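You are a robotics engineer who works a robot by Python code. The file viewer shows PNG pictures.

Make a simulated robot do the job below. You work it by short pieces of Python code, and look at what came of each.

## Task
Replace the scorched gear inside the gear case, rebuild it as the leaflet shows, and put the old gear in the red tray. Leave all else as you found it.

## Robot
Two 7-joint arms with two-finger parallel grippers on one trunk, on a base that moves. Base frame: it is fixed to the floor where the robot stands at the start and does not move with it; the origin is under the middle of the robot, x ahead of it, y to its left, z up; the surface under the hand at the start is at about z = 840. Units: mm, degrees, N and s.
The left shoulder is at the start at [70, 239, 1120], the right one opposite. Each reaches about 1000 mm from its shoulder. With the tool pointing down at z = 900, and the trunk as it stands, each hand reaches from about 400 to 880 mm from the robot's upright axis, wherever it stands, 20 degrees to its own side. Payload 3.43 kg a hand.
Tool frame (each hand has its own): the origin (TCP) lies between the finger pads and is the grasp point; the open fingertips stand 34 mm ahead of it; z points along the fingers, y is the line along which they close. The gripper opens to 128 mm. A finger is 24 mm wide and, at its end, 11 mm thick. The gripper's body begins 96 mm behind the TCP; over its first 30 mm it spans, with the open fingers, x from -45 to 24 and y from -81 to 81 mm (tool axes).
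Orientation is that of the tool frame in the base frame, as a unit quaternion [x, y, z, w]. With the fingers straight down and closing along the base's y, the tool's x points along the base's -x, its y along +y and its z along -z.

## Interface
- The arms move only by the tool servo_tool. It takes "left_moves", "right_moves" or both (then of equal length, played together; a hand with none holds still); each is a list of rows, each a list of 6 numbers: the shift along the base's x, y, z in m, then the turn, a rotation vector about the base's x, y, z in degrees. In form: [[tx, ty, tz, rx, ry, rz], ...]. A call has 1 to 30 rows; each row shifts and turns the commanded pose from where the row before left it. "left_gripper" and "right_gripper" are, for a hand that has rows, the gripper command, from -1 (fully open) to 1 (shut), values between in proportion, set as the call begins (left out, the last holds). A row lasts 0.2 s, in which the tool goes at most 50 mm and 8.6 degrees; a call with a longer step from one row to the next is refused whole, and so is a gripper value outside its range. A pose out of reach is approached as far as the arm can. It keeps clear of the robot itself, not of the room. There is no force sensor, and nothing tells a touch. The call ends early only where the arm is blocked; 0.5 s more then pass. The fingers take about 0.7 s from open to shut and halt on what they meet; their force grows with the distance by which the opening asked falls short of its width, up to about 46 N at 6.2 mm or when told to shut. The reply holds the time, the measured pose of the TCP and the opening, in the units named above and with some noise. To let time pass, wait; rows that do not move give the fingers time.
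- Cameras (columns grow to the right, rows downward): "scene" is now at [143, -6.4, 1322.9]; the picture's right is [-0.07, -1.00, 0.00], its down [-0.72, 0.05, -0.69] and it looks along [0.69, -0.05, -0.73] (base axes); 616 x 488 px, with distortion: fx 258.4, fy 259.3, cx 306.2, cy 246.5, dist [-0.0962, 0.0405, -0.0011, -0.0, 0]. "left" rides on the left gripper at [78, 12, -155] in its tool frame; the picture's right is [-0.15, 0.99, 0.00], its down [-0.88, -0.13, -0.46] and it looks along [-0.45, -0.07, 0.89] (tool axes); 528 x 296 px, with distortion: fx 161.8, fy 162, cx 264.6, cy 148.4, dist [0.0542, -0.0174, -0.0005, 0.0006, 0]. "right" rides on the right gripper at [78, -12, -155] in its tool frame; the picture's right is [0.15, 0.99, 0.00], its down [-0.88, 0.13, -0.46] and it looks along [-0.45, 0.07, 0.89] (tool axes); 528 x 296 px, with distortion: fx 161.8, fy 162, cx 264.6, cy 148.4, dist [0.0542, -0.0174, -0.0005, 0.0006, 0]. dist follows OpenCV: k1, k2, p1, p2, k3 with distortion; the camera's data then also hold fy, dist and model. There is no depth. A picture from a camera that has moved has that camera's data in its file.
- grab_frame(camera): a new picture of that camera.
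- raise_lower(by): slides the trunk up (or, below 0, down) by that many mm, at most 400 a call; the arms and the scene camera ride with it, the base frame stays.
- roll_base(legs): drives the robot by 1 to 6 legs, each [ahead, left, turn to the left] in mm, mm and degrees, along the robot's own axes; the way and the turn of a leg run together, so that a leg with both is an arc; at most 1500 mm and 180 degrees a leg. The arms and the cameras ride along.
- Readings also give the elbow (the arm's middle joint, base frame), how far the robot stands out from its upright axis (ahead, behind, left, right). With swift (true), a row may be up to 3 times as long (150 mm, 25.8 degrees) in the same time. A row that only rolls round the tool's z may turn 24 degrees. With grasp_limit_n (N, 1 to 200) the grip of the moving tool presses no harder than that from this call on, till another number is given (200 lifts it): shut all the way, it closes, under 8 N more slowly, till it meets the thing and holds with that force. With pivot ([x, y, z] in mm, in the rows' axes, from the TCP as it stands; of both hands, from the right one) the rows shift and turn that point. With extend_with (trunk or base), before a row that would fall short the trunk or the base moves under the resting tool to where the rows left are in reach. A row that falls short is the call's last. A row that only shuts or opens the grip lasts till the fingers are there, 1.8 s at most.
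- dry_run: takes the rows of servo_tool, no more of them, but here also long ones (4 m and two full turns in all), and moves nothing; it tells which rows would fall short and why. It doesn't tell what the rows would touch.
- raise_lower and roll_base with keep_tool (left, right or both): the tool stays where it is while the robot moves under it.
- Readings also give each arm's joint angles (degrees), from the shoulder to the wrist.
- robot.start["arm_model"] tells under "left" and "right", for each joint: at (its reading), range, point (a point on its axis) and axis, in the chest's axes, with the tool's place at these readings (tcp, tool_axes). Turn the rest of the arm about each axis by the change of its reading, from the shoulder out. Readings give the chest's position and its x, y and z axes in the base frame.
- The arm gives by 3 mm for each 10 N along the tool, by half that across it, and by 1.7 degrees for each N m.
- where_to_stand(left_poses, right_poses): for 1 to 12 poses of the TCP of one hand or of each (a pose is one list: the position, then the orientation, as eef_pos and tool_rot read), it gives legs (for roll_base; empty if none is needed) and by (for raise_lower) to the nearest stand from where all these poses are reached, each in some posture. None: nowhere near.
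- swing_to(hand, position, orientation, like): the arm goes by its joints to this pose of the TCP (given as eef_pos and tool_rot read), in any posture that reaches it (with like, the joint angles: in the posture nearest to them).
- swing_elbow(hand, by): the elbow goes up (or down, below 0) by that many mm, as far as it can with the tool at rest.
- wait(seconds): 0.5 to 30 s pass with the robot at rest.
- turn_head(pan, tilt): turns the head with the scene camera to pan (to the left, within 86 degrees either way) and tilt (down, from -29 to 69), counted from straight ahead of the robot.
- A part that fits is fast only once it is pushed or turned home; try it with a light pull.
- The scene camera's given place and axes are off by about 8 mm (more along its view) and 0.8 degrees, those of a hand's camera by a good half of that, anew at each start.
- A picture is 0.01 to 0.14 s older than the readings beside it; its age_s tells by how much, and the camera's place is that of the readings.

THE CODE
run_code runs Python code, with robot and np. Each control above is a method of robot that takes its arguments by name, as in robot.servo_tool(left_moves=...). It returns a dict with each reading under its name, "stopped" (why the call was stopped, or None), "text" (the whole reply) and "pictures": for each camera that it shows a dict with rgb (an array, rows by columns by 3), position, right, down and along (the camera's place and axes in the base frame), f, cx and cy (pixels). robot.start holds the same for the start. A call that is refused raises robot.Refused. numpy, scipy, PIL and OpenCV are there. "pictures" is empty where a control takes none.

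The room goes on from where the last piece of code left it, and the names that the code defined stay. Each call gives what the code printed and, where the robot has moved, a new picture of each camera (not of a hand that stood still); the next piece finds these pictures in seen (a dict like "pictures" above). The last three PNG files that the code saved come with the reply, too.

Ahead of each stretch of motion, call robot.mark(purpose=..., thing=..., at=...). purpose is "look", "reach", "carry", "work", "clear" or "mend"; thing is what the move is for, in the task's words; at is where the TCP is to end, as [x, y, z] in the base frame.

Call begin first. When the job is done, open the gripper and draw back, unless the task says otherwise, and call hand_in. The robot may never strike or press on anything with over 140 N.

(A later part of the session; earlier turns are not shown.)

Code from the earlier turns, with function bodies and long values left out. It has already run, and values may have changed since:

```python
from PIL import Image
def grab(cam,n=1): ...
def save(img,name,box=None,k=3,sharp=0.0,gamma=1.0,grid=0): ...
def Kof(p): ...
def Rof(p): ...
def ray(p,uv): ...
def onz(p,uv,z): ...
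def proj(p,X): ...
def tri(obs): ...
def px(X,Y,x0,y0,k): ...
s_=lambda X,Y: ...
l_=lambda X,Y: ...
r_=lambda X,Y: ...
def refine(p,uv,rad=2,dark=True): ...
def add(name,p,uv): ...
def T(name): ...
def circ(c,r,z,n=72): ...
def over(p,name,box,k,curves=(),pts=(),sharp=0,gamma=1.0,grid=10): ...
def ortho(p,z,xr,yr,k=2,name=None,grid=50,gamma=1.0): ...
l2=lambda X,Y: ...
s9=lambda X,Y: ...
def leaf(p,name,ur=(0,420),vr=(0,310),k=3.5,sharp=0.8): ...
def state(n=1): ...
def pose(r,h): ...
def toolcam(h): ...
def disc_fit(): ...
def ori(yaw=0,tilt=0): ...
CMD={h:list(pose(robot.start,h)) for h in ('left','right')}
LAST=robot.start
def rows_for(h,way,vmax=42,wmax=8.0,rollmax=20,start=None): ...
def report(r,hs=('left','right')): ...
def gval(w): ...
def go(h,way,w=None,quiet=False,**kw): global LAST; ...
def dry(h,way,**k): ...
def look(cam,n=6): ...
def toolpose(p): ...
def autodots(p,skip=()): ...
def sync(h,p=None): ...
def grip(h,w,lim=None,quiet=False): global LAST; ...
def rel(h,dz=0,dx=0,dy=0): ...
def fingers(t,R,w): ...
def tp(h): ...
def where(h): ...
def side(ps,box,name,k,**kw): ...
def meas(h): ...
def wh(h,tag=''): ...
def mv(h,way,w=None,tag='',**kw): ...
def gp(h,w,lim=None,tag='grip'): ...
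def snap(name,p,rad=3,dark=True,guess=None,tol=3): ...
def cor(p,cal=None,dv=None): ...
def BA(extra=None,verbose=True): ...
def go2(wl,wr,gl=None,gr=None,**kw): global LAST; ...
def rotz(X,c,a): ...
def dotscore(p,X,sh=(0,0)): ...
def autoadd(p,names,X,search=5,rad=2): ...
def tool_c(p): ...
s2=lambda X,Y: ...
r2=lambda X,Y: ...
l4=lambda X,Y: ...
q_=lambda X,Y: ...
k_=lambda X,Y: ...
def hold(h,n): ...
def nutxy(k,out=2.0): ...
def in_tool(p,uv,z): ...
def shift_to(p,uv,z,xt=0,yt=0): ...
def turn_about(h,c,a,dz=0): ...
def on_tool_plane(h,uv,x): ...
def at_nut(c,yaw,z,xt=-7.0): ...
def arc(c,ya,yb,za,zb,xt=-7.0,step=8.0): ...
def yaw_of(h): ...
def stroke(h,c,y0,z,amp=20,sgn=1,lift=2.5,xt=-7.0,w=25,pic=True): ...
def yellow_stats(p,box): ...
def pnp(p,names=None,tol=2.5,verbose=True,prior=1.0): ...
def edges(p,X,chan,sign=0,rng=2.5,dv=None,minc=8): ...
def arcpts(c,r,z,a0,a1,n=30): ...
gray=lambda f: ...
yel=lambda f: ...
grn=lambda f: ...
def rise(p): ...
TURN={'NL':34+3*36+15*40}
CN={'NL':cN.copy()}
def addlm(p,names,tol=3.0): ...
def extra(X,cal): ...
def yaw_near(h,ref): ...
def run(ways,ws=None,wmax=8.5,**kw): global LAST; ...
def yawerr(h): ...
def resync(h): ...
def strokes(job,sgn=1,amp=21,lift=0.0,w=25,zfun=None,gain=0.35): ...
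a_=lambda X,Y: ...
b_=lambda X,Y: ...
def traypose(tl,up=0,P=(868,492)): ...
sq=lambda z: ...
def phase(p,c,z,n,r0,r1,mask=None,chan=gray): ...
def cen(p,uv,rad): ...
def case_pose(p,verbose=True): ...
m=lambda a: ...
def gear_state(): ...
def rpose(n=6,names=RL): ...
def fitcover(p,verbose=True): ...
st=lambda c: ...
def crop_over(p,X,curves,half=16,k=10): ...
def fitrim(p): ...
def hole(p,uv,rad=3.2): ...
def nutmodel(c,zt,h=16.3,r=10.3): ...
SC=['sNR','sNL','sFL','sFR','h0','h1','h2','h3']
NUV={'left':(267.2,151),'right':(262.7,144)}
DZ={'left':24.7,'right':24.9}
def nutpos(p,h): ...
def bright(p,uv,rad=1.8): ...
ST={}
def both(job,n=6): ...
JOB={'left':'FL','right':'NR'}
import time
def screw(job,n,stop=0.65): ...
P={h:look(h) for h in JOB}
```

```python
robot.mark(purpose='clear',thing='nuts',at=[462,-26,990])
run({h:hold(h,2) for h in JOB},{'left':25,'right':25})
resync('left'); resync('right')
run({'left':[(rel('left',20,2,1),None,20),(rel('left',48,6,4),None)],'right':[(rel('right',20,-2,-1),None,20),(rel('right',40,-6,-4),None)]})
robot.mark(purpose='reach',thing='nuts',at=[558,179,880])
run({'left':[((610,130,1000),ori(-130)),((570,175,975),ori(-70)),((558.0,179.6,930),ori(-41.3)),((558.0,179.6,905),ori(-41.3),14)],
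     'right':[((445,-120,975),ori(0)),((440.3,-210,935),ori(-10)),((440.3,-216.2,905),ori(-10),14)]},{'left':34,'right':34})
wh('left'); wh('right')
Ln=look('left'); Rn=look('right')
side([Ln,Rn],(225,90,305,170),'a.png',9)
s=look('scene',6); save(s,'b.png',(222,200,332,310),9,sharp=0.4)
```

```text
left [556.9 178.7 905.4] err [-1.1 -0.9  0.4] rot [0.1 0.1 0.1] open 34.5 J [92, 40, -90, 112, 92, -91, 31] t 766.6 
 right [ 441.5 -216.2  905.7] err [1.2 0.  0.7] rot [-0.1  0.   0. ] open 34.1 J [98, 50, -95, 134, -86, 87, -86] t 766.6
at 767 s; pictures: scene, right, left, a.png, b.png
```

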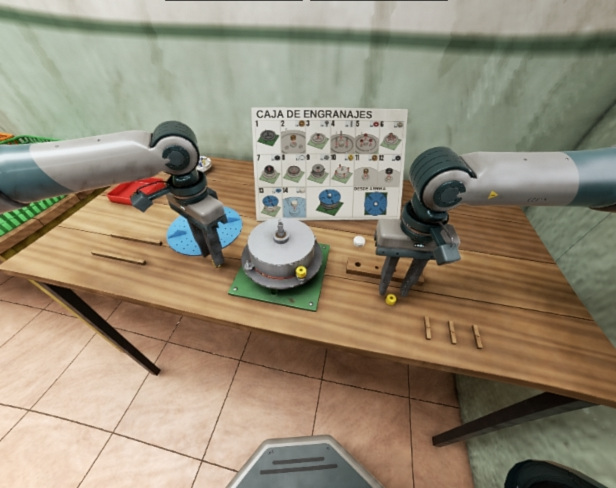

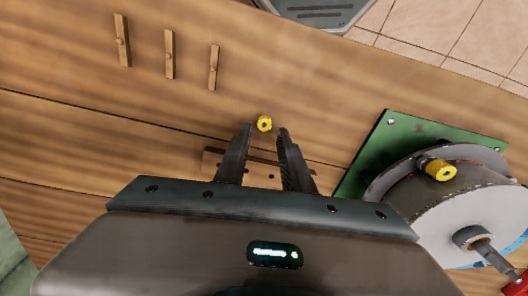

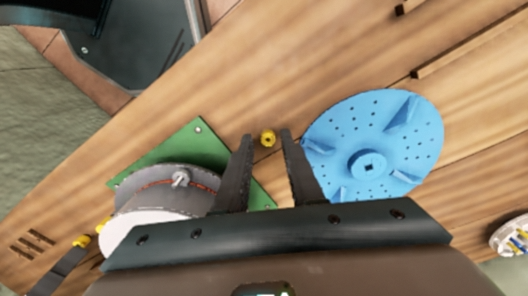

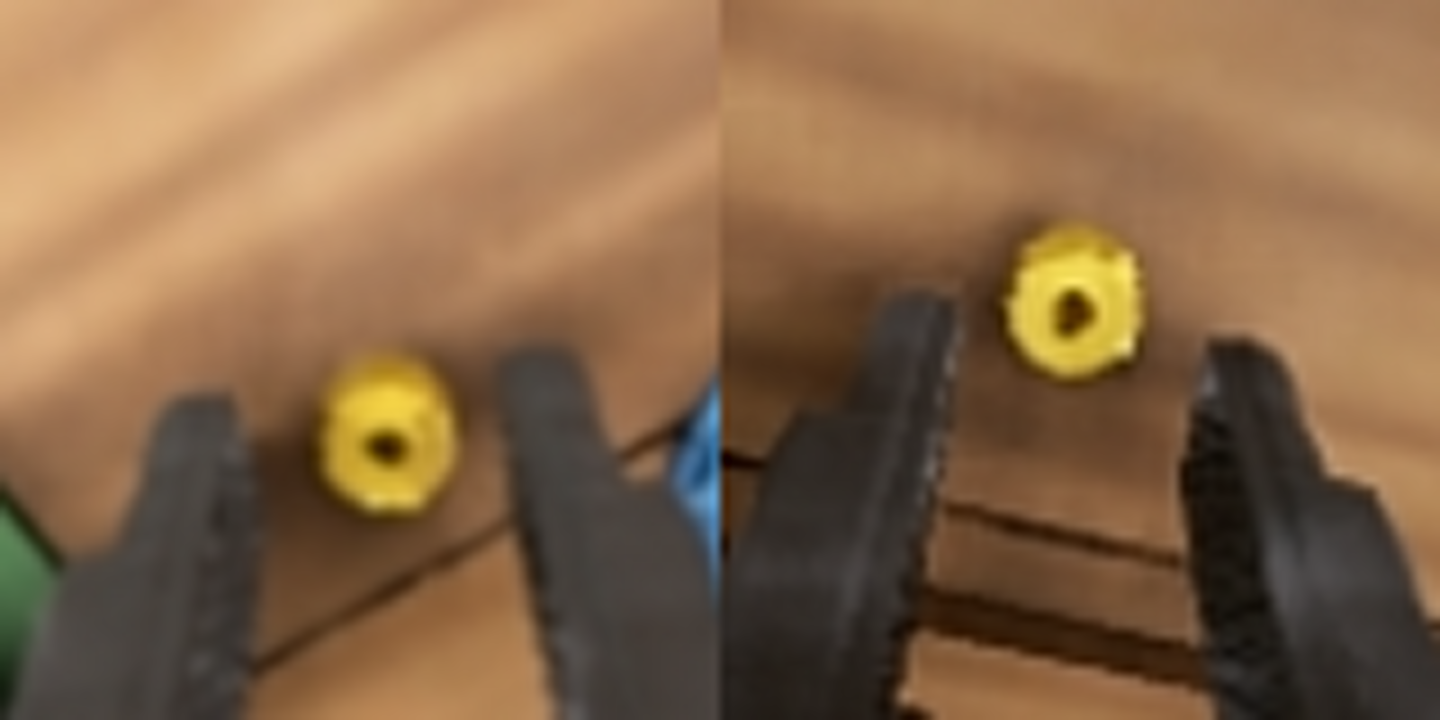

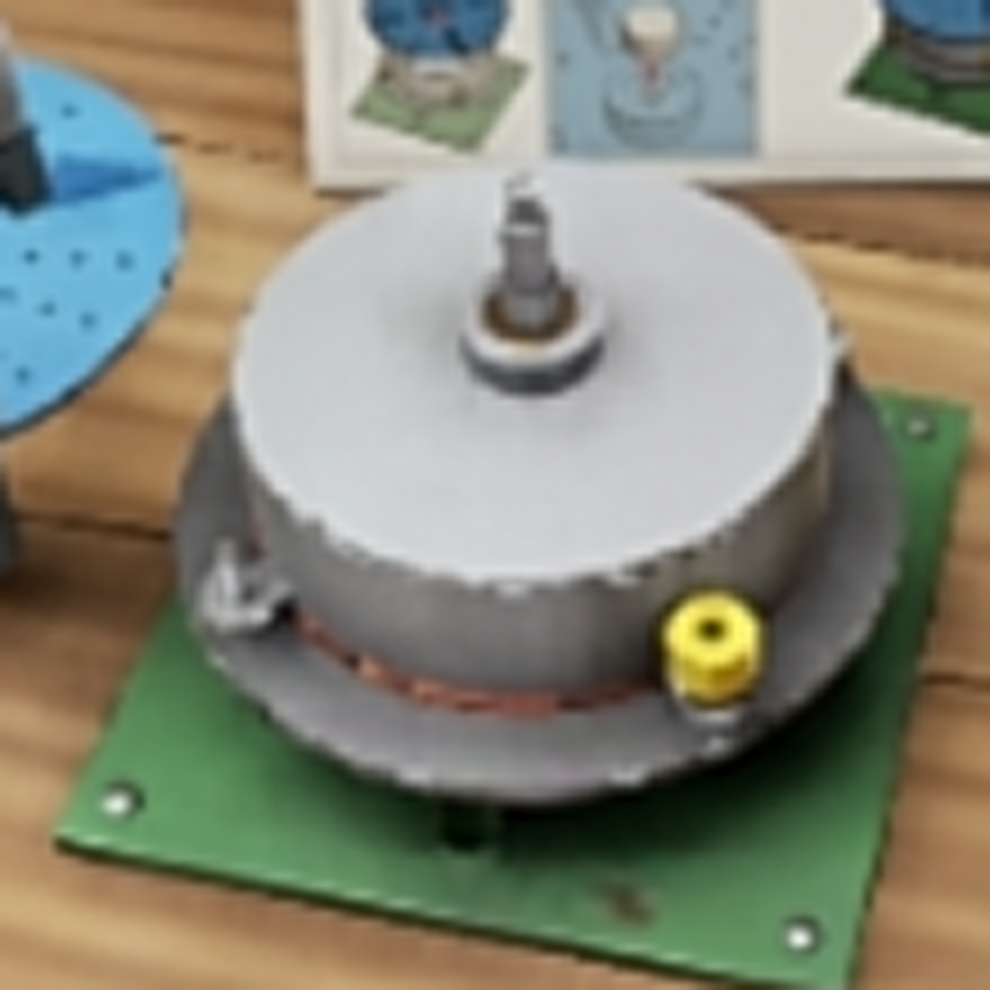

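```python
pnp(Ln,SC); pnp(Rn,SC)
uL=hole(Ln,(267.2,139.1)); uR=hole(Rn,(263.8,124.2)); print(uL,uR)
resync('left'); resync('right')
dL=shift_to(Ln,uL,857.0,-8.0,0); dR=shift_to(Rn,uR,857.0,7.3,0)
run({'left':[(np.r_[CMD['left'][0][:2]+dL,879.8],None,12)],'right':[(np.r_[CMD['right'][0][:2]+dR,879.8],None,12)]})
run({h:hold(h,1) for h in('left','right')},{'left':0,'right':0})
tL=wh('left'); tR=wh('right')
Ln2=look('left'); Rn2=look('right'); pnp(Ln2,SC); pnp(Rn2,SC)
for p,h,uv in ((Ln2,'left',(267,149)),(Rn2,'right',(264,131))):
    u=hole(p,uv); NUV[h]=u; q=in_tool(p,u,857.0)[0]; DZ[h]=q[2]; print(u,q)
side([Ln2,Rn2],(225,100,305,180),'a.png',9)
```

```text
['sNR', 'sNL', 'sFL'] dv [ 1.06 -1.01 -1.32 -0.02  0.06  0.06] res 0.43543167976315544
['sNR', 'sNL', 'h1', 'h2', 'h3'] dv [ 0.34  0.69 -0.92  0.03 -0.14 -0.05] res 1.0761607509545286
[267.47 139.33] [263.79 124.34]
in tool [-5.8   1.   47.48] shift [-0.99  2.2 ]
in tool [ 7.84 -1.38 48.11] shift [-0.77 -1.27]
 left [557.  180.4 879.5] err [ 1.1 -0.5 -0.3] rot [0.1 0.1 0.1] open 18.3 J [91, 40, -92, 112, 90, -89, 31] t 768.2 
 right [ 439.3 -215.2  880.9] err [-1.4  2.2  1.1] rot [-0.1  0.   0. ] open 17.6 J [95, 50, -96, 134, -90, 86, -86] t 768.2 
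['sNR', 'sNL'] dv [-0.16  0.42 -0.07  0.02 -0.04  0.09] res 0.16950068815859254
['sNR', 'sNL', 'h2', 'h3'] dv [ 0.58 -0.03 -1.2   0.02 -0.1  -0.02] res 1.3075119981997716
[267.52 149.67] [-8.34  0.27 22.9 ]
[264.54 132.88] [ 5.72 -0.1  23.34]
at 768 s; pictures: scene, right, left, a.png
```

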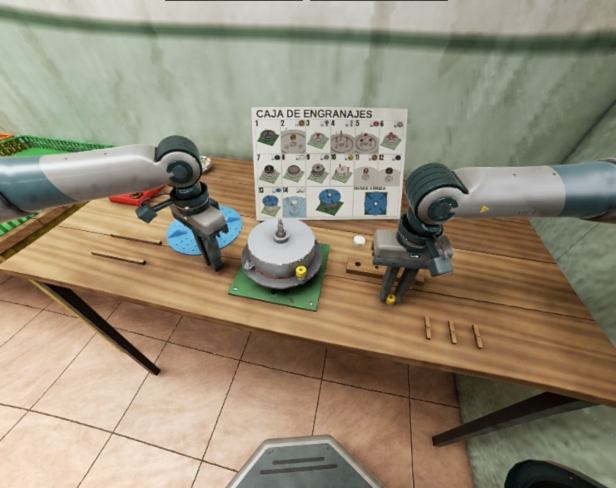

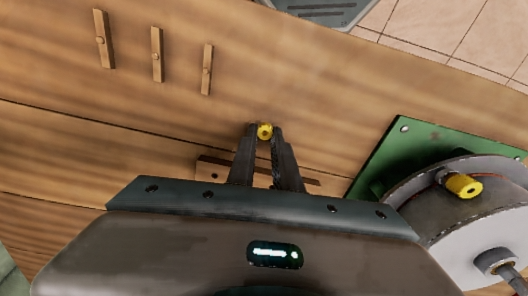

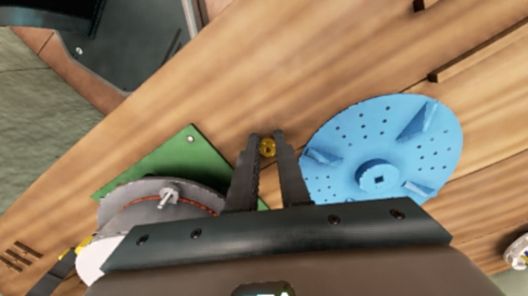

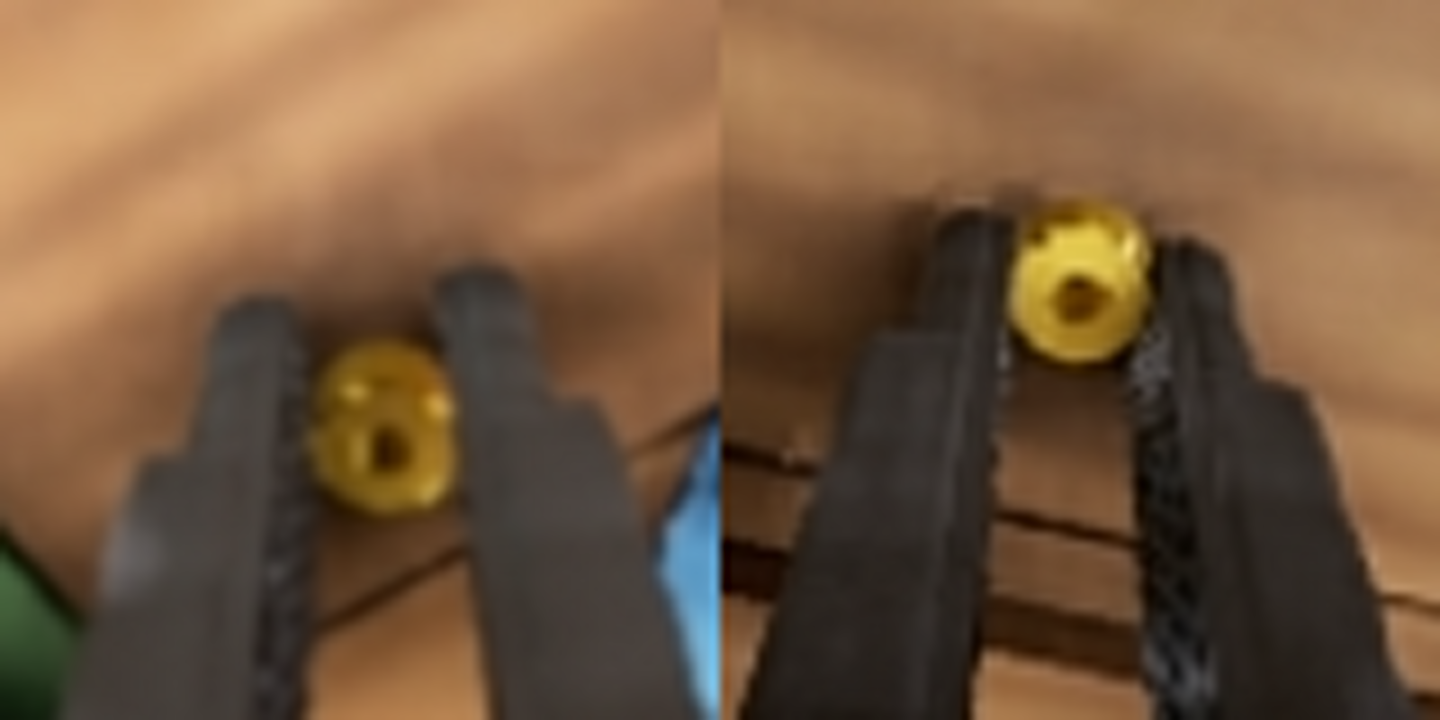

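```python
robot.mark(purpose='carry',thing='nuts',at=[498,93,946])
resync('left')
e=at_nut(CN['NL'],-45,995,-9.0)
mv('left',[(rel('left',35),None),((520,128,985),ori(-43)),((503,101,997),ori(-45),20),(e[0],e[1],8)])
p=look('left',8); pnp(p,SC); Ln3=p
u=bright(p,proj(cor(p),np.r_[CN['NL'],918])[0]); ST['NL']=onz(cor(p),u,918)[:2]
print('stud',ST['NL'],CN['NL'],'nut',*nutpos(p,'left'))
Image.fromarray(crop_over(p,np.r_[CN['NL'],918],[circ(CN['NL'],2.5,918,16),circ(CN['NL'],2.5,902,16)],half=30,k=13)).save('a.png')
```

```text
left [496.3  93.3 994. ] err [-1.  -0.3 -1. ] rot [-0.2 -0.2 -0.2] open 18.3 J [101, 30, -85, 118, 102, -94, 43] t 770.5 
['sNR', 'sNL', 'h2'] dv [ 0.67  0.67  0.93 -0.12  0.09 -0.11] res 1.5181095458877678
stud [505.29  93.95] [503.6   87.29] nut [-8.33  0.51 22.9 ] [503.18  87.09 956.48] [267.7  149.65]
at 770 s; pictures: scene, left, a.png
```

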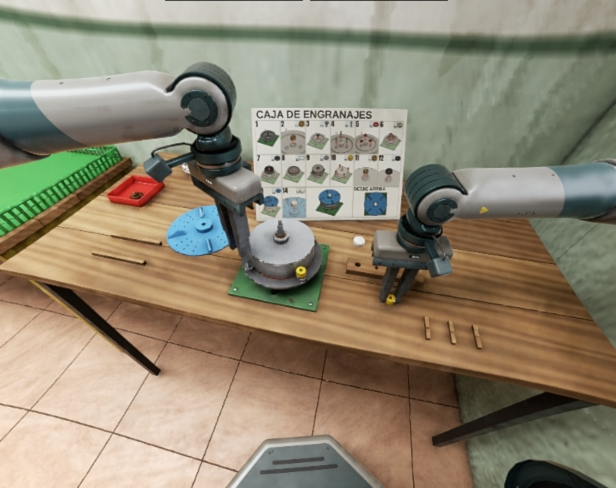

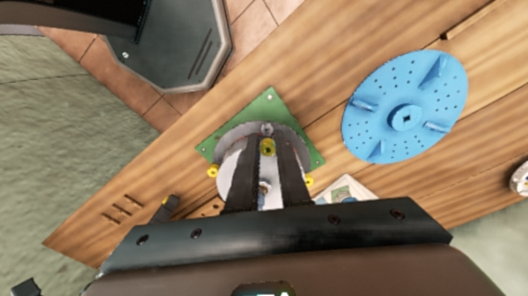

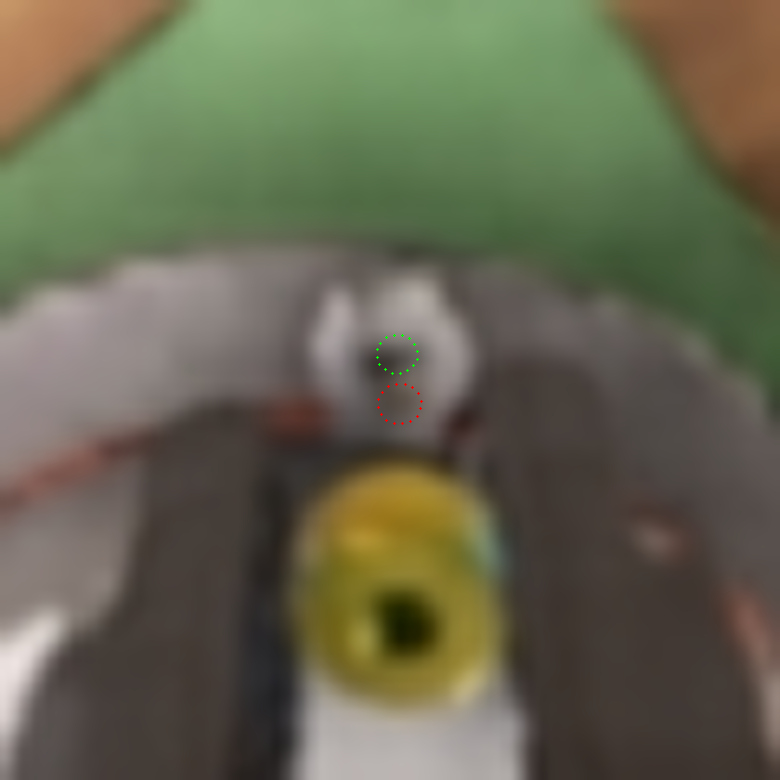

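```python
ST['NL']=np.array([503.4,87.2]); QN={'left':np.array([-7.5,0.0,22.9+16.3]),'right':np.array([6.6,0.0,23.3+16.3])}
SCW=['sNR','sNL','sFL','sFR']
def where(h,k,n=6):
    p=look(h,n); pnp(p,SCW,verbose=False); t,R=tool_c(p); X=t+R@QN[h]
    m=meas(h); Xm=m+pose(LAST,h)[1]@QN[h]; Xa=0.65*X+0.35*Xm
    print(k,'nut bottom',X,'by readings',Xm,'off',Xa[:2]-ST[k],'cmd z',CMD[h][0][2].round(1)); return p,Xa
p,X=where('left','NL'); c=CMD['left'][0].copy(); d=ST['NL']-X[:2]; out=(ST['NL']-[543,15.8])/81.7
dz=922-X[2]
mv('left',[(c+np.r_[d+out*1.0,dz*0.45],None,10),(c+np.r_[d+out*1.0,dz*0.8],None,6),(c+np.r_[d+out*0.3,dz],None,4)])
p,X=where('left','NL')
save(p,'a.png',(235,110,295,170),13)
```

```text
NL nut bottom [502.07  87.09 955.8 ] by readings [501.65  87.86 954.85] off [-1.48  0.16] cmd z 995.0
 left [498.8  92.4 962. ] err [ 0.2 -1.4  0.5] rot [-0.2 -0.2 -0.2] open 18.3 J [98, 31, -87, 118, 99, -93, 43] t 772.0 
NL nut bottom [504.4   86.72 923.45] by readings [504.2   86.91 922.88] off [ 0.93 -0.42] cmd z 961.5
at 772 s; pictures: scene, left, a.png
```

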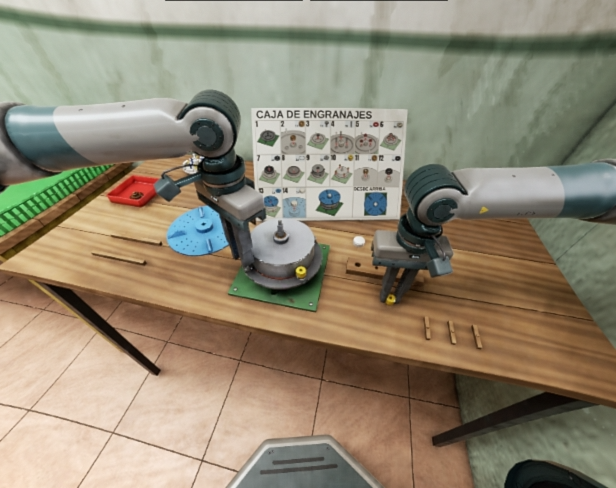

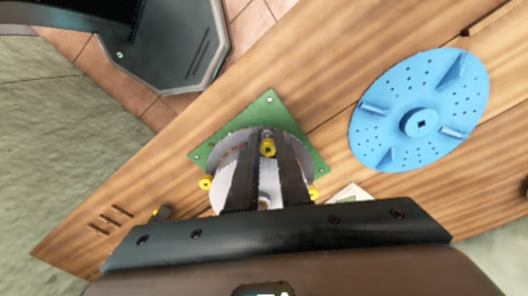

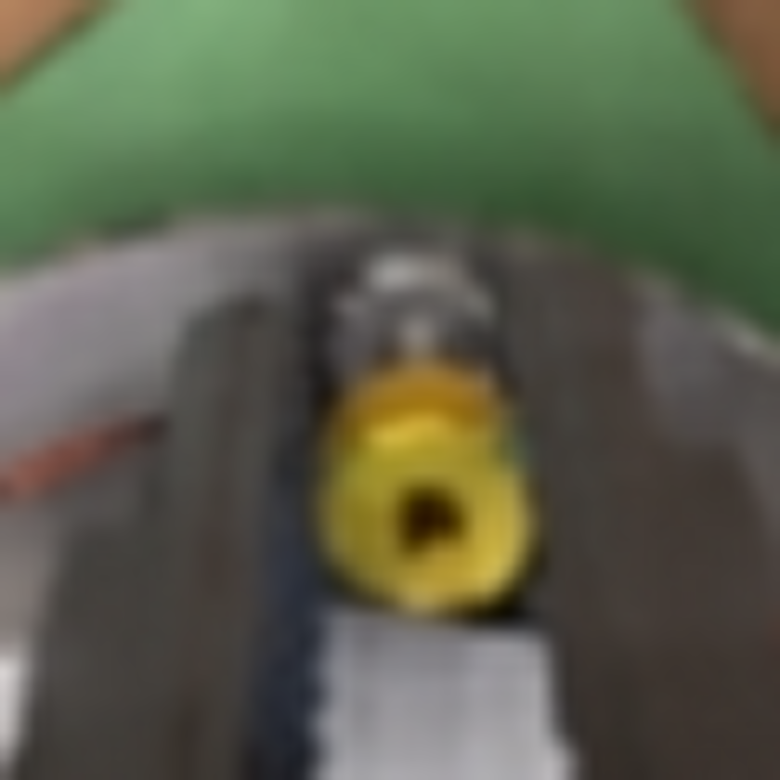

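```python
c=CMD['left'][0].copy()
t=mv('left',[(c+[-0.9,0.7,-2.5],None,2.6),(c+[-0.9,0.8,-9],None,2.3)]); t=(t+meas('left'))/2
p,X=where('left','NL')
if X[2]<916:
    mv('left',[(rel('left',906.0-X[2]),None,2.4)]); p,X=where('left','NL')
save(p,'a.png',(235,110,295,170),13)
```

```text
left [498.5  92.8 952.1] err [ 0.8 -1.8 -0.4] rot [-0.3 -0.  -0.3] open 18.3 J [97, 31, -87, 119, 98, -92, 43] t 773.3 
NL nut bottom [503.5   87.36 912.9 ] by readings [503.76  87.27 912.97] off [0.19 0.13] cmd z 952.5
 left [498.5  92.5 946.1] err [ 0.8 -2.1  0.5] rot [-0.  -0.1 -0.3] open 18.3 J [96, 31, -88, 119, 97, -92, 43] t 774.5 
NL nut bottom [503.87  86.44 906.84] by readings [503.84  87.11 906.92] off [ 0.46 -0.53] cmd z 945.6
at 774 s; pictures: scene, left, a.png
```

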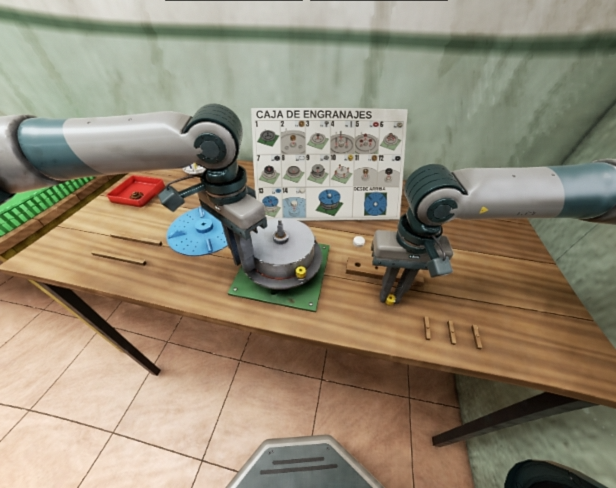

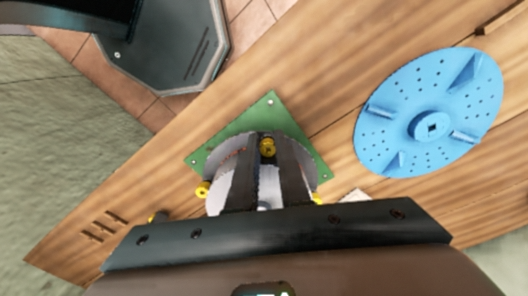

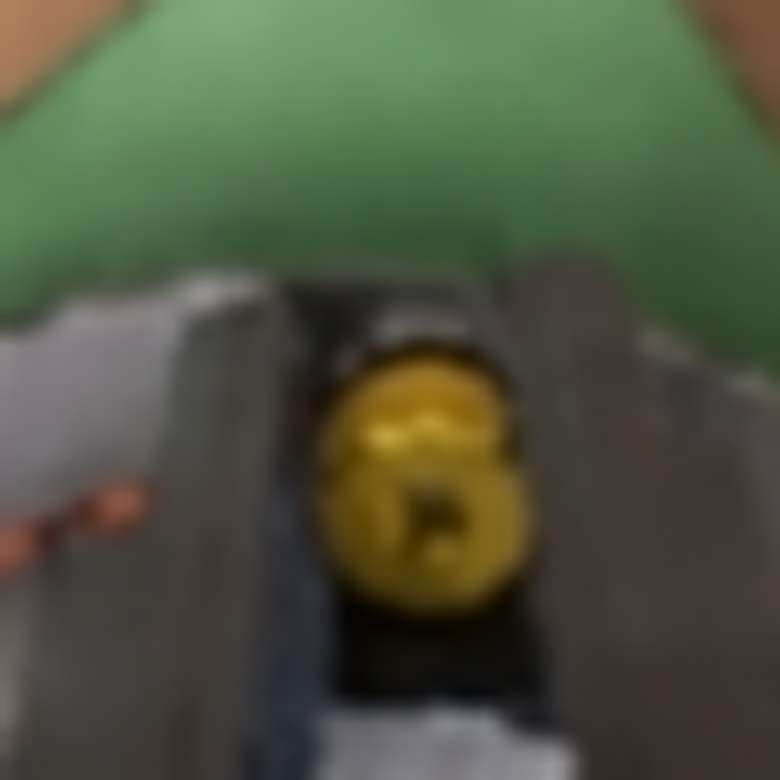

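```python
robot.mark(purpose='work',thing='nuts',at=[501,94,942])
JOB={'left':'NL'}
print(resync('left')); zl=CMD['left'][0][2]
run({'left':arc(CN['NL'],-45,-82.3,zl-1.0,zl-1.5,-7.5,8.45)}); wh('left')
TURN['NL']=1440-37
for i in range(4): strokes(JOB,sgn=-1,lift=-1.2)
a=meas('left'); mv('left',[(rel('left',4.5),None,2.3)]); rise=meas('left')[2]-a[2]; print('rise',rise)
if rise<1.5: o=screw(JOB,6)
```

```text
[ 0.83 -2.09  0.49]
 left [501.1  94.5 945.4] err [-1.5 -0.2  0.8] rot [-0.2  0.2  0.2] open 18.3 J [95, 31, -86, 118, 97, -93, 6] t 776.0 
 | NL  1361 dz +0.2 z 943.7 lag -0.2 open 18.5 e0 [-0.2  1.6 -1.9]
 | NL  1319 dz -0.4 z 945.9 lag -0.2 open 18.3 e0 [0.8 1.2 1. ]
 | NL  1277 dz +0.1 z 945.1 lag -0.2 open 17.5 e0 [-0.6  1.4 -0.1]
 | NL  1235 dz -0.0 z 944.6 lag -0.2 open 17.6 e0 [-1.1 -0.3 -0.4]
 left [502.3  96.1 944.6] err [ 0.1  1.5 -3.6] rot [ 0.   0.  -0.2] open 17.6 J [95, 31, -87, 118, 97, -93, 6] t 793.8 
rise 0.021639566999283488
 | NL  1193 dz +1.1 z 945.8 lag +0.2 open 17.2 e0 [ 0.3  0.9 -0.3]
 | NL  1151 dz +0.7 z 944.3 lag +0.0 open 17.0 e0 [ 0.4  1.9 -1.2]
 | NL  1109 dz +0.3 z 945.3 lag +0.0 open 17.3 e0 [-1.5  0.5  0.3]
 | NL  1067 dz +0.1 z 944.4 lag +0.0 open 17.2 e0 [ 0.6 -0.8 -0.3]
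 | NL  1025 dz +0.3 z 945.2 lag -0.2 open 17.5 e0 [-0.3 -0.6  0.4]
 | NL   983 dz -0.2 z 944.6 lag -0.2 open 18.0 e0 [-0.4 -1.4  0.5]
at 819 s; pictures: scene, left
```

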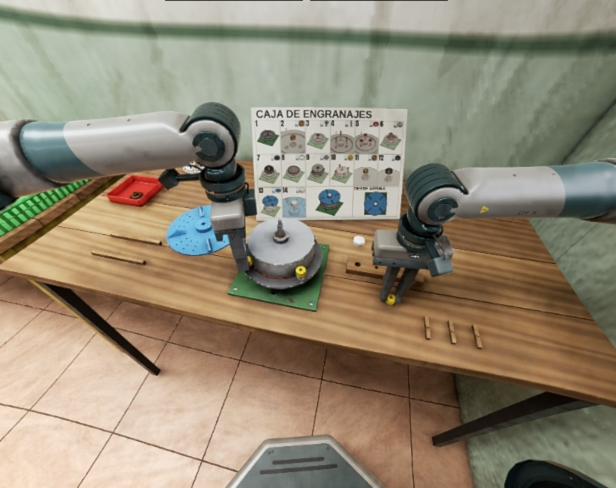

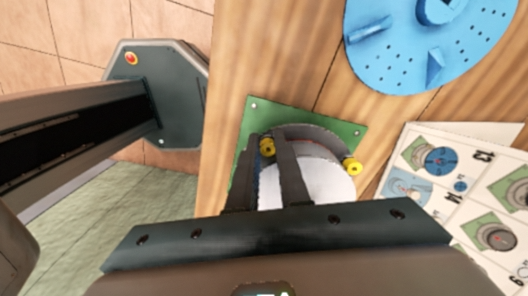

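```python
o=screw(JOB,14)
```

```text
| NL   941 dz -1.2 z 945.0 lag -0.2 open 17.9 e0 [0.2 1.9 1.9]
 | NL   899 dz -1.4 z 944.0 lag -0.2 open 18.2 e0 [-0.1 -0.1  1.3]
 | NL   857 dz +0.1 z 944.7 lag -0.2 open 18.4 e0 [-0.2  1.7  0.6]
 | NL   815 dz -0.0 z 944.6 lag -0.2 open 18.2 e0 [ 0.3 -1.3  0.7]
 | NL   773 dz +0.4 z 944.2 lag -0.2 open 18.3 e0 [0.2 0.6 0.1]
 | NL   731 dz -0.0 z 944.3 lag -0.2 open 18.0 e0 [-0.2 -0.4  0.7]
 | NL   689 dz +0.0 z 943.9 lag -0.2 open 18.3 e0 [ 0.3 -0.5  0.4]
 | NL   647 dz +0.0 z 944.1 lag -0.2 open 18.0 e0 [ 0.8 -0.3  0.6]
 | NL   605 dz +0.0 z 944.6 lag -0.3 open 17.6 e0 [-0.2  1.8  1.3]
 | NL   563 dz -1.4 z 943.2 lag +0.0 open 17.3 e0 [ 0.4 -1.3  1.4]
 | NL   521 dz -0.8 z 942.7 lag -0.2 open 17.3 e0 [-0.1 -0.5  0.4]
 | NL   479 dz +0.5 z 943.4 lag -0.2 open 17.1 e0 [-0.  -0.4 -0. ]
 | NL   437 dz +0.8 z 943.8 lag +0.0 open 17.1 e0 [ 0.2 -0.7  0.1]
 | NL   395 dz -0.2 z 943.5 lag -0.2 open 17.2 e0 [-0.7  0.4  1. ]
at 876 s; pictures: scene
```

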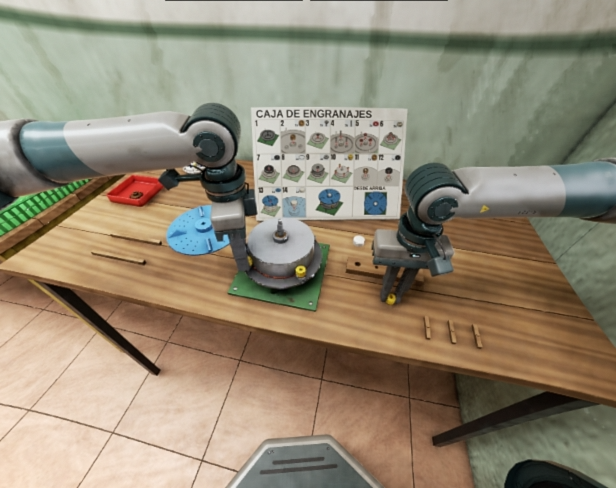

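```python
o=screw(JOB,13,stop=0.55)
p=look('left'); save(p,'a.png',(235,110,295,170),13)
```

```text
| NL   353 dz -0.5 z 942.2 lag +0.0 open 17.7 e0 [1.2 0.1 0. ]
 | NL   311 dz -0.6 z 942.0 lag +0.0 open 17.7 e0 [-0.1 -0.   0. ]
 | NL   269 dz -0.2 z 942.2 lag -0.2 open 17.9 e0 [ 1.9 -0.5  0. ]
 | NL   227 dz -0.5 z 942.7 lag +0.0 open 18.0 e0 [-0.6  0.1  1. ]
 | NL   185 dz +0.0 z 943.5 lag +0.0 open 18.4 e0 [0.  0.  1.3]
 | NL   143 dz +0.3 z 940.9 lag -0.2 open 18.2 e0 [ 0.5  1.1 -1.4]
 | NL   101 dz +0.8 z 943.7 lag -0.2 open 18.3 e0 [-0.  -0.6  1. ]
 | NL    59 dz +0.3 z 941.7 lag +0.0 open 18.2 e0 [ 0.9  0.2 -0.4]
 | NL    17 dz -0.8 z 941.8 lag +0.0 open 18.1 e0 [-0.9 -0.1  1. ]
 | NL   -25 dz -0.5 z 941.7 lag +0.3 open 17.1 e0 [ 1.1 -0.6  0.6]
 | NL   -67 dz -1.0 z 940.9 lag +0.6 open 18.0 e0 [-1.3  0.   0.4]
at 921 s; pictures: scene, left, a.png
```

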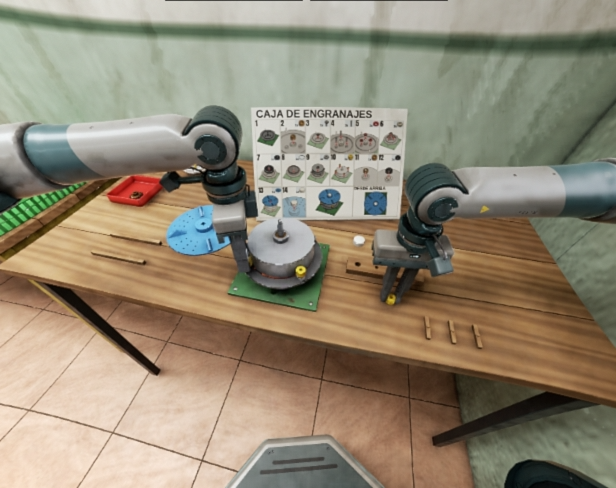

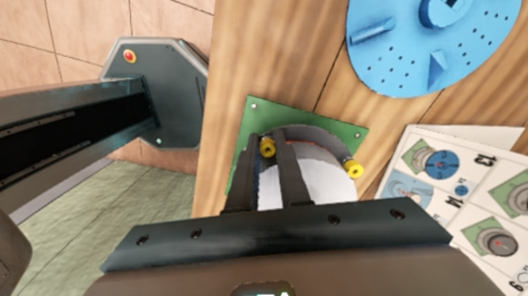

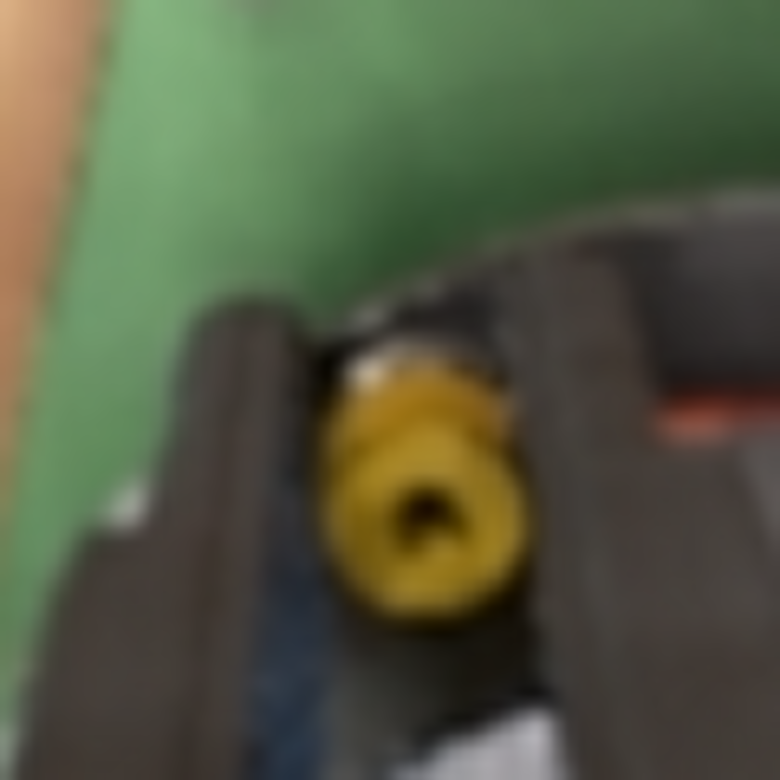

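```python
pA=p
o=strokes(JOB,sgn=-1,lift=-0.2); wh('left'); print([robot.servo_tool.__name__ if 0 else '',LAST['left_opening']])
p=look('left'); side([pA,p],(250,130,285,165),'a.png',20)
```

```text
| NL  -109 dz -0.0 z 940.7 lag +0.7 open 18.0 e0 [ 0.4  0.6 -0.5]
 left [502.3  94.9 940.7] err [-0.4 -0.  -0.2] rot [0.1 0.1 0.7] open 18.0 J [94, 31, -86, 118, 96, -93, 6] t 925.2 
['', 18.0]
at 925 s; pictures: scene, a.png
```

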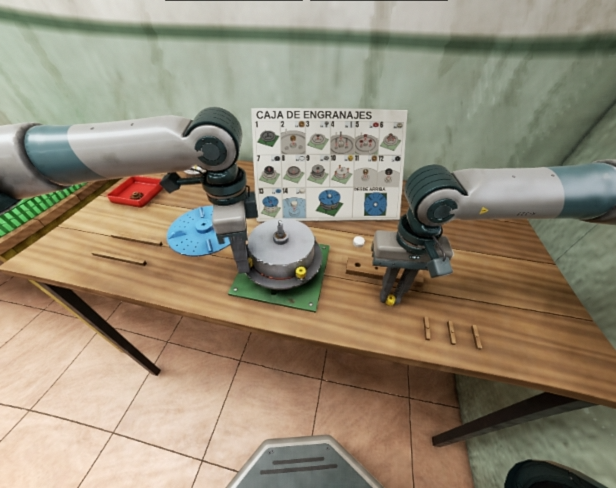

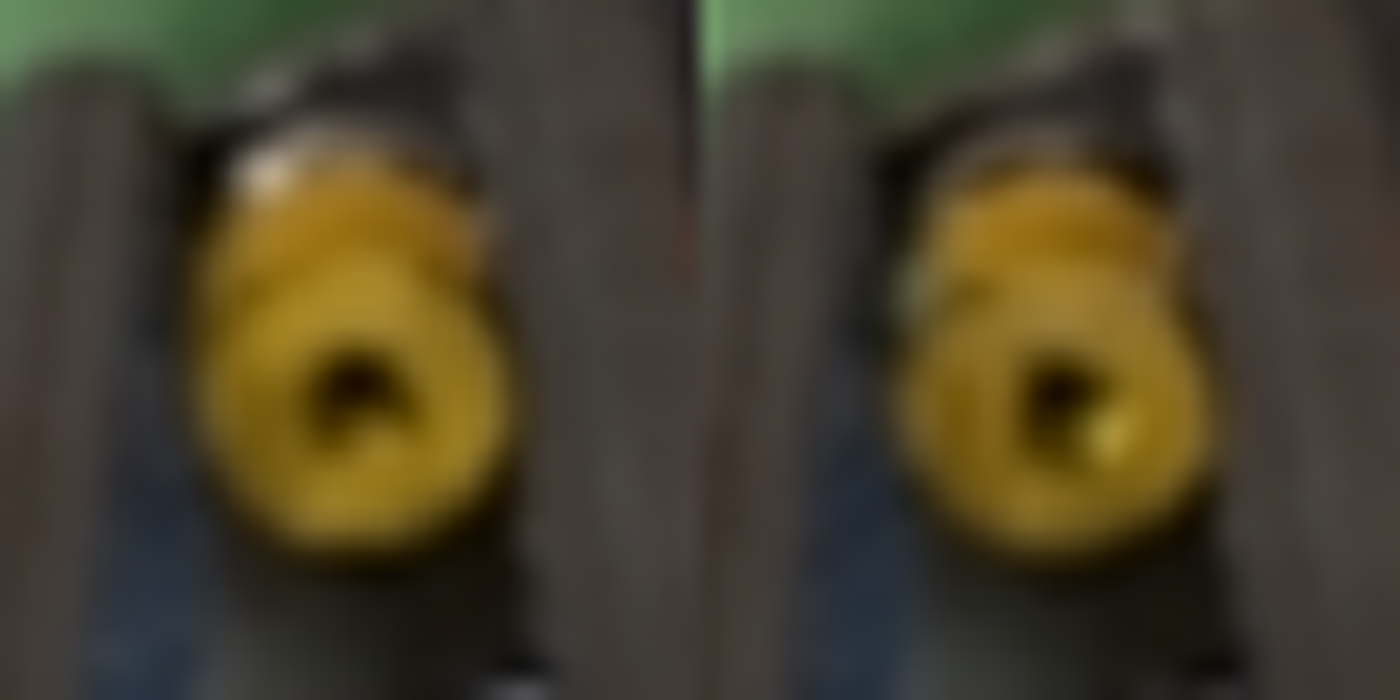

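```python
robot.mark(purpose='clear',thing='nuts',at=[498,102,990])
run({'left':hold('left',2)},{'left':25}); resync('left'); resync('right')
mv('left',[(rel('left',20,-1,2),None,20),(rel('left',48,-3,8),None)])
robot.mark(purpose='carry',thing='nuts',at=[588,-61,946])
e=at_nut(CN['FR'],-46,995,7.6)
run({'left':[((600,195,1000),ori(-50)),((690,231,960),ori(-23)),((704.6,235.3,925),ori(-20),20)],
     'right':[(rel('right',40),None),((540,-140,985),ori(-32)),((584,-72,997),ori(-45),25),(e[0],e[1],7)]},{'left':62})
wh('left'); wh('right')
p=look('right',8); pnp(p,SC); Rn3=p
print('nut',*nutpos(p,'right'))
Image.fromarray(np.hstack([crop_over(p,np.r_[CN['FR'],918],[circ(CN['FR'],2.5,918,16),circ(CN['FR'],2.5,902,16)],half=30,k=13)])).save('a.png')
```

```text
left [500.1 101.2 988.8] err [ 0.5 -1.1 -0.2] rot [0.1 0.1 0.2] open 25.1 J [98, 31, -83, 118, 101, -96, 5] t 927.0 
 left [704.7 233.3 926.2] err [ 0.1 -2.   1.2] rot [-0.1  0.1 -0. ] open 62.2 J [94, 34, -90, 80, 92, -93, 26] t 930.4 
 right [588.3 -60.1 992.9] err [ 0.3  1.4 -2.1] rot [-0.1  0.   0.1] open 17.2 J [104, 23, -93, 98, -77, 91, -59] t 930.4 
['sNR', 'h0', 'h1', 'h2', 'h3'] dv [-0.46 -0.29  0.28  0.04 -0.02 -0.1 ] res 0.26954643466999073
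nut [ 7.08  0.39 23.34] [582.89 -54.79 954.22] [265.11 131.9 ]
at 930 s; pictures: scene, right, left, a.png
```

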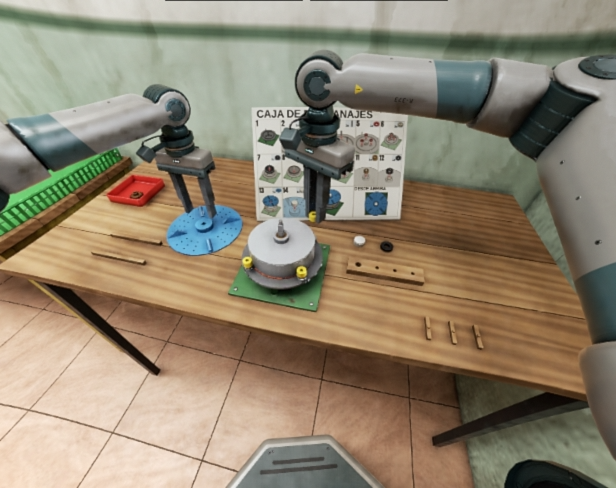

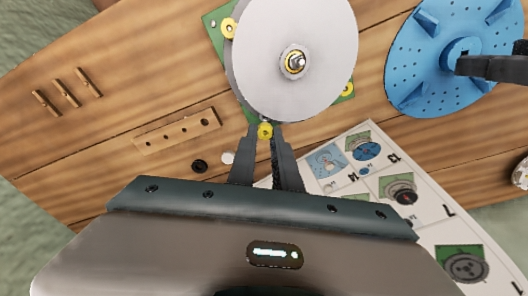

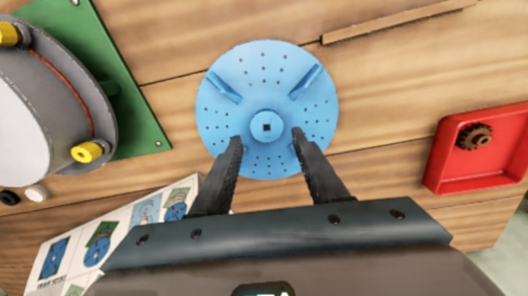

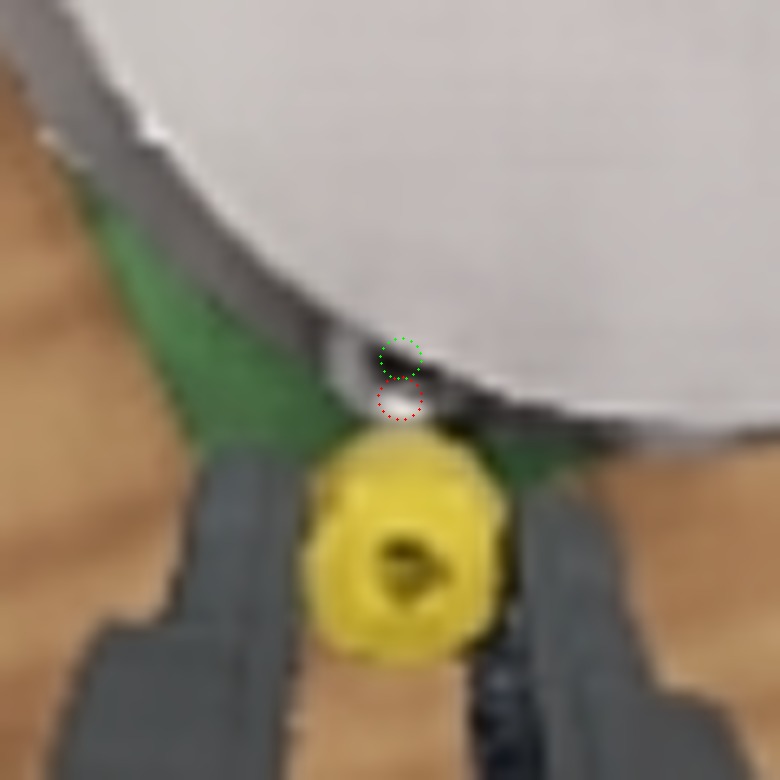

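```python
out=(CN['FR']-[543,15.8])/82.0; ST['FR']=CN['FR']+0.4*out; QN['right']=np.array([7.6,0.1,39.6]); SCW=SC
p,X=where('right','FR'); c=CMD['right'][0].copy(); d=ST['FR']-X[:2]
dz=922-X[2]
mv('right',[(c+np.r_[d+out*1.2,dz*0.45],None,10),(c+np.r_[d+out*1.2,dz*0.8],None,6),(c+np.r_[d+out*0.6,dz],None,4)])
p,X=where('right','FR')
save(p,'a.png',(235,100,295,160),13)
```

```text
FR nut bottom [582.32 -54.62 954.27] by readings [583.04 -54.61 953.32] off [-0.28  1.73] cmd z 995.0
 right [589.9 -62.2 962.2] err [ 1.4  1.5 -0.8] rot [-0.2  0.1  0.1] open 17.2 J [102, 23, -94, 99, -80, 89, -58] t 932.0 
FR nut bottom [583.56 -56.91 923.54] by readings [584.59 -56.85 922.63] off [ 1.06 -0.53] cmd z 963.1
at 932 s; pictures: scene, right, a.png
```

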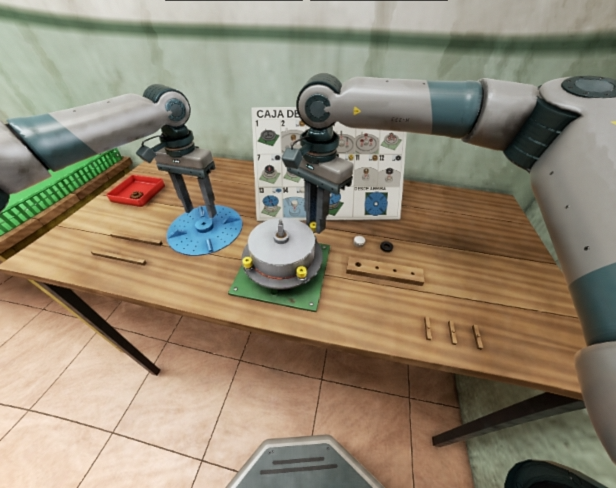

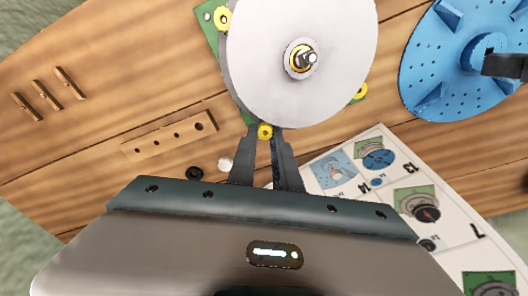

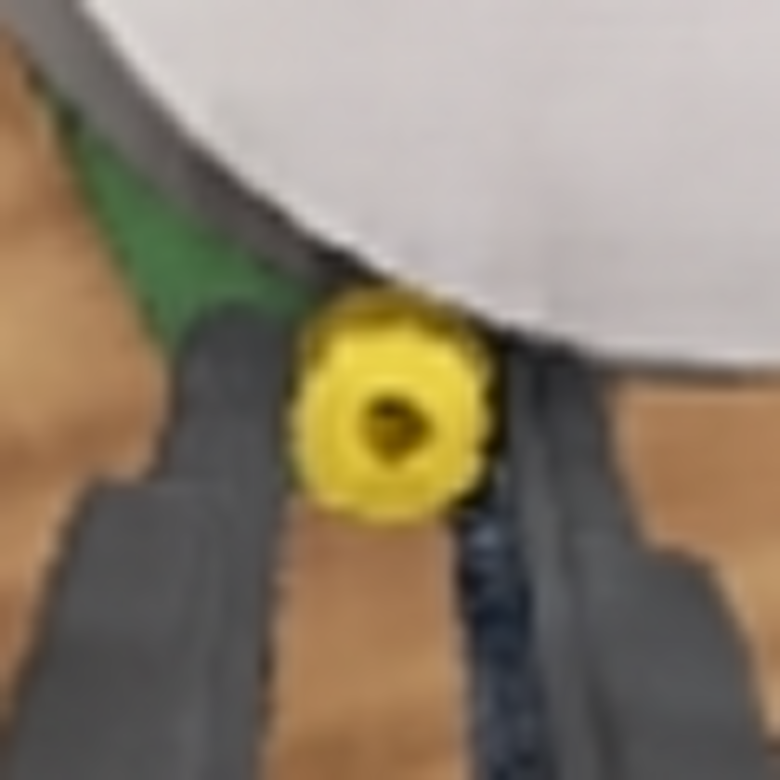

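```python
c=CMD['right'][0].copy()
t=mv('right',[(c+[-0.9,0.5,-2.5],None,2.6),(c+[-0.9,0.5,-9],None,2.3)]); t=(t+meas('right'))/2
p,X=where('right','FR')
if X[2]<916:
    mv('right',[(rel('right',906.0-X[2]),None,2.4)]); p,X=where('right','FR')
save(p,'a.png',(235,100,295,160),13)
```

```text
right [587.3 -63.1 957.8] err [-0.3  0.2  3.7] rot [-0.  -0.1  0.1] open 17.2 J [102, 24, -94, 100, -80, 88, -58] t 933.5 
FR nut bottom [582.75 -58.36 917.94] by readings [582.19 -57.56 918.19] off [-0.3  -1.73] cmd z 954.1
at 933 s; pictures: scene, right, a.png
```

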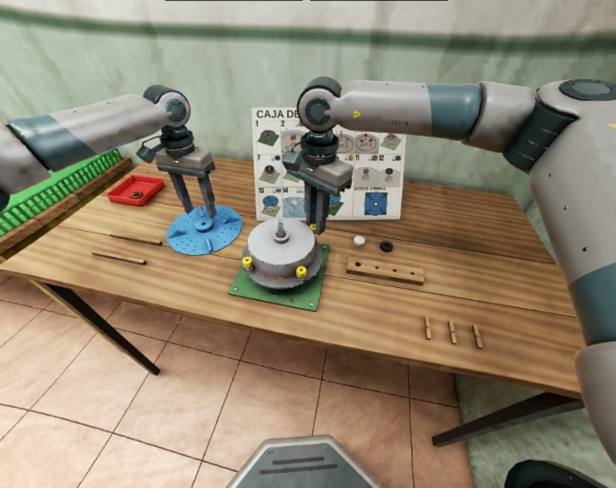

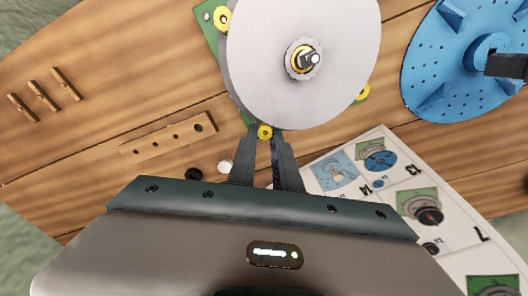

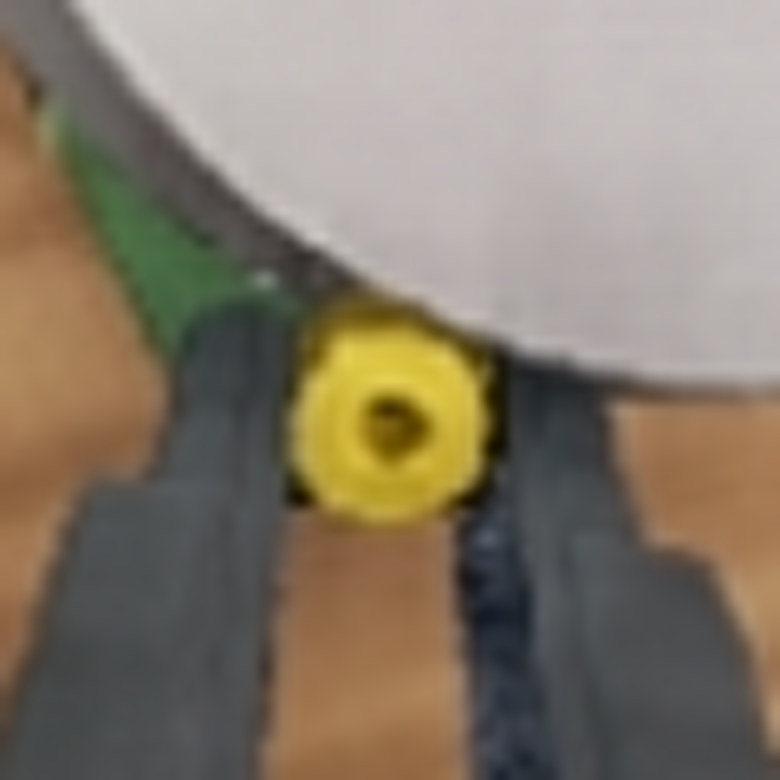

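```python
c=CMD['right'][0].copy()
for d in [(0.2,1.7),(0.1,2.6),(-0.7,2.4),(0.9,2.6)]:
    t=mv('right',[(c+[d[0],d[1],3.0],None,3.0),(c+[d[0],d[1],1.2],None,2.4)]); t=(t+meas('right'))/2
    if t[2]<956.4: break
p,X=where('right','FR')
if t[2]<956.4:
    mv('right',[(rel('right',906.0-X[2]),None,2.4)]); p,X=where('right','FR')
save(p,'a.png',(235,100,295,160),13)
```

```text
right [588.8 -61.4 957.5] err [1.  0.1 2.3] rot [-0.2  0.1  0.1] open 17.2 J [102, 23, -94, 99, -80, 89, -58] t 934.2 
 right [588.7 -60.8 958.5] err [ 1.  -0.2  3.2] rot [-0.2 -0.1  0.1] open 17.2 J [102, 23, -94, 100, -80, 89, -58] t 934.9 
 right [587.5 -59.8 954.2] err [ 0.6  1.  -1.1] rot [-0.2 -0.1  0.1] open 17.2 J [101, 23, -95, 100, -80, 88, -58] t 935.5 
FR nut bottom [581.61 -54.96 914.72] by readings [582.36 -54.4  914.56] off [-0.99  1.58] cmd z 955.3
 right [587.7 -59.8 946. ] err [ 0.8  1.1 -0.6] rot [-0.2  0.1  0.2] open 17.2 J [100, 23, -95, 100, -81, 88, -58] t 936.7 
FR nut bottom [582.05 -54.78 906.64] by readings [582.43 -54.38 906.39] off [-0.67  1.71] cmd z 946.6
at 937 s; pictures: scene, right, a.png
```

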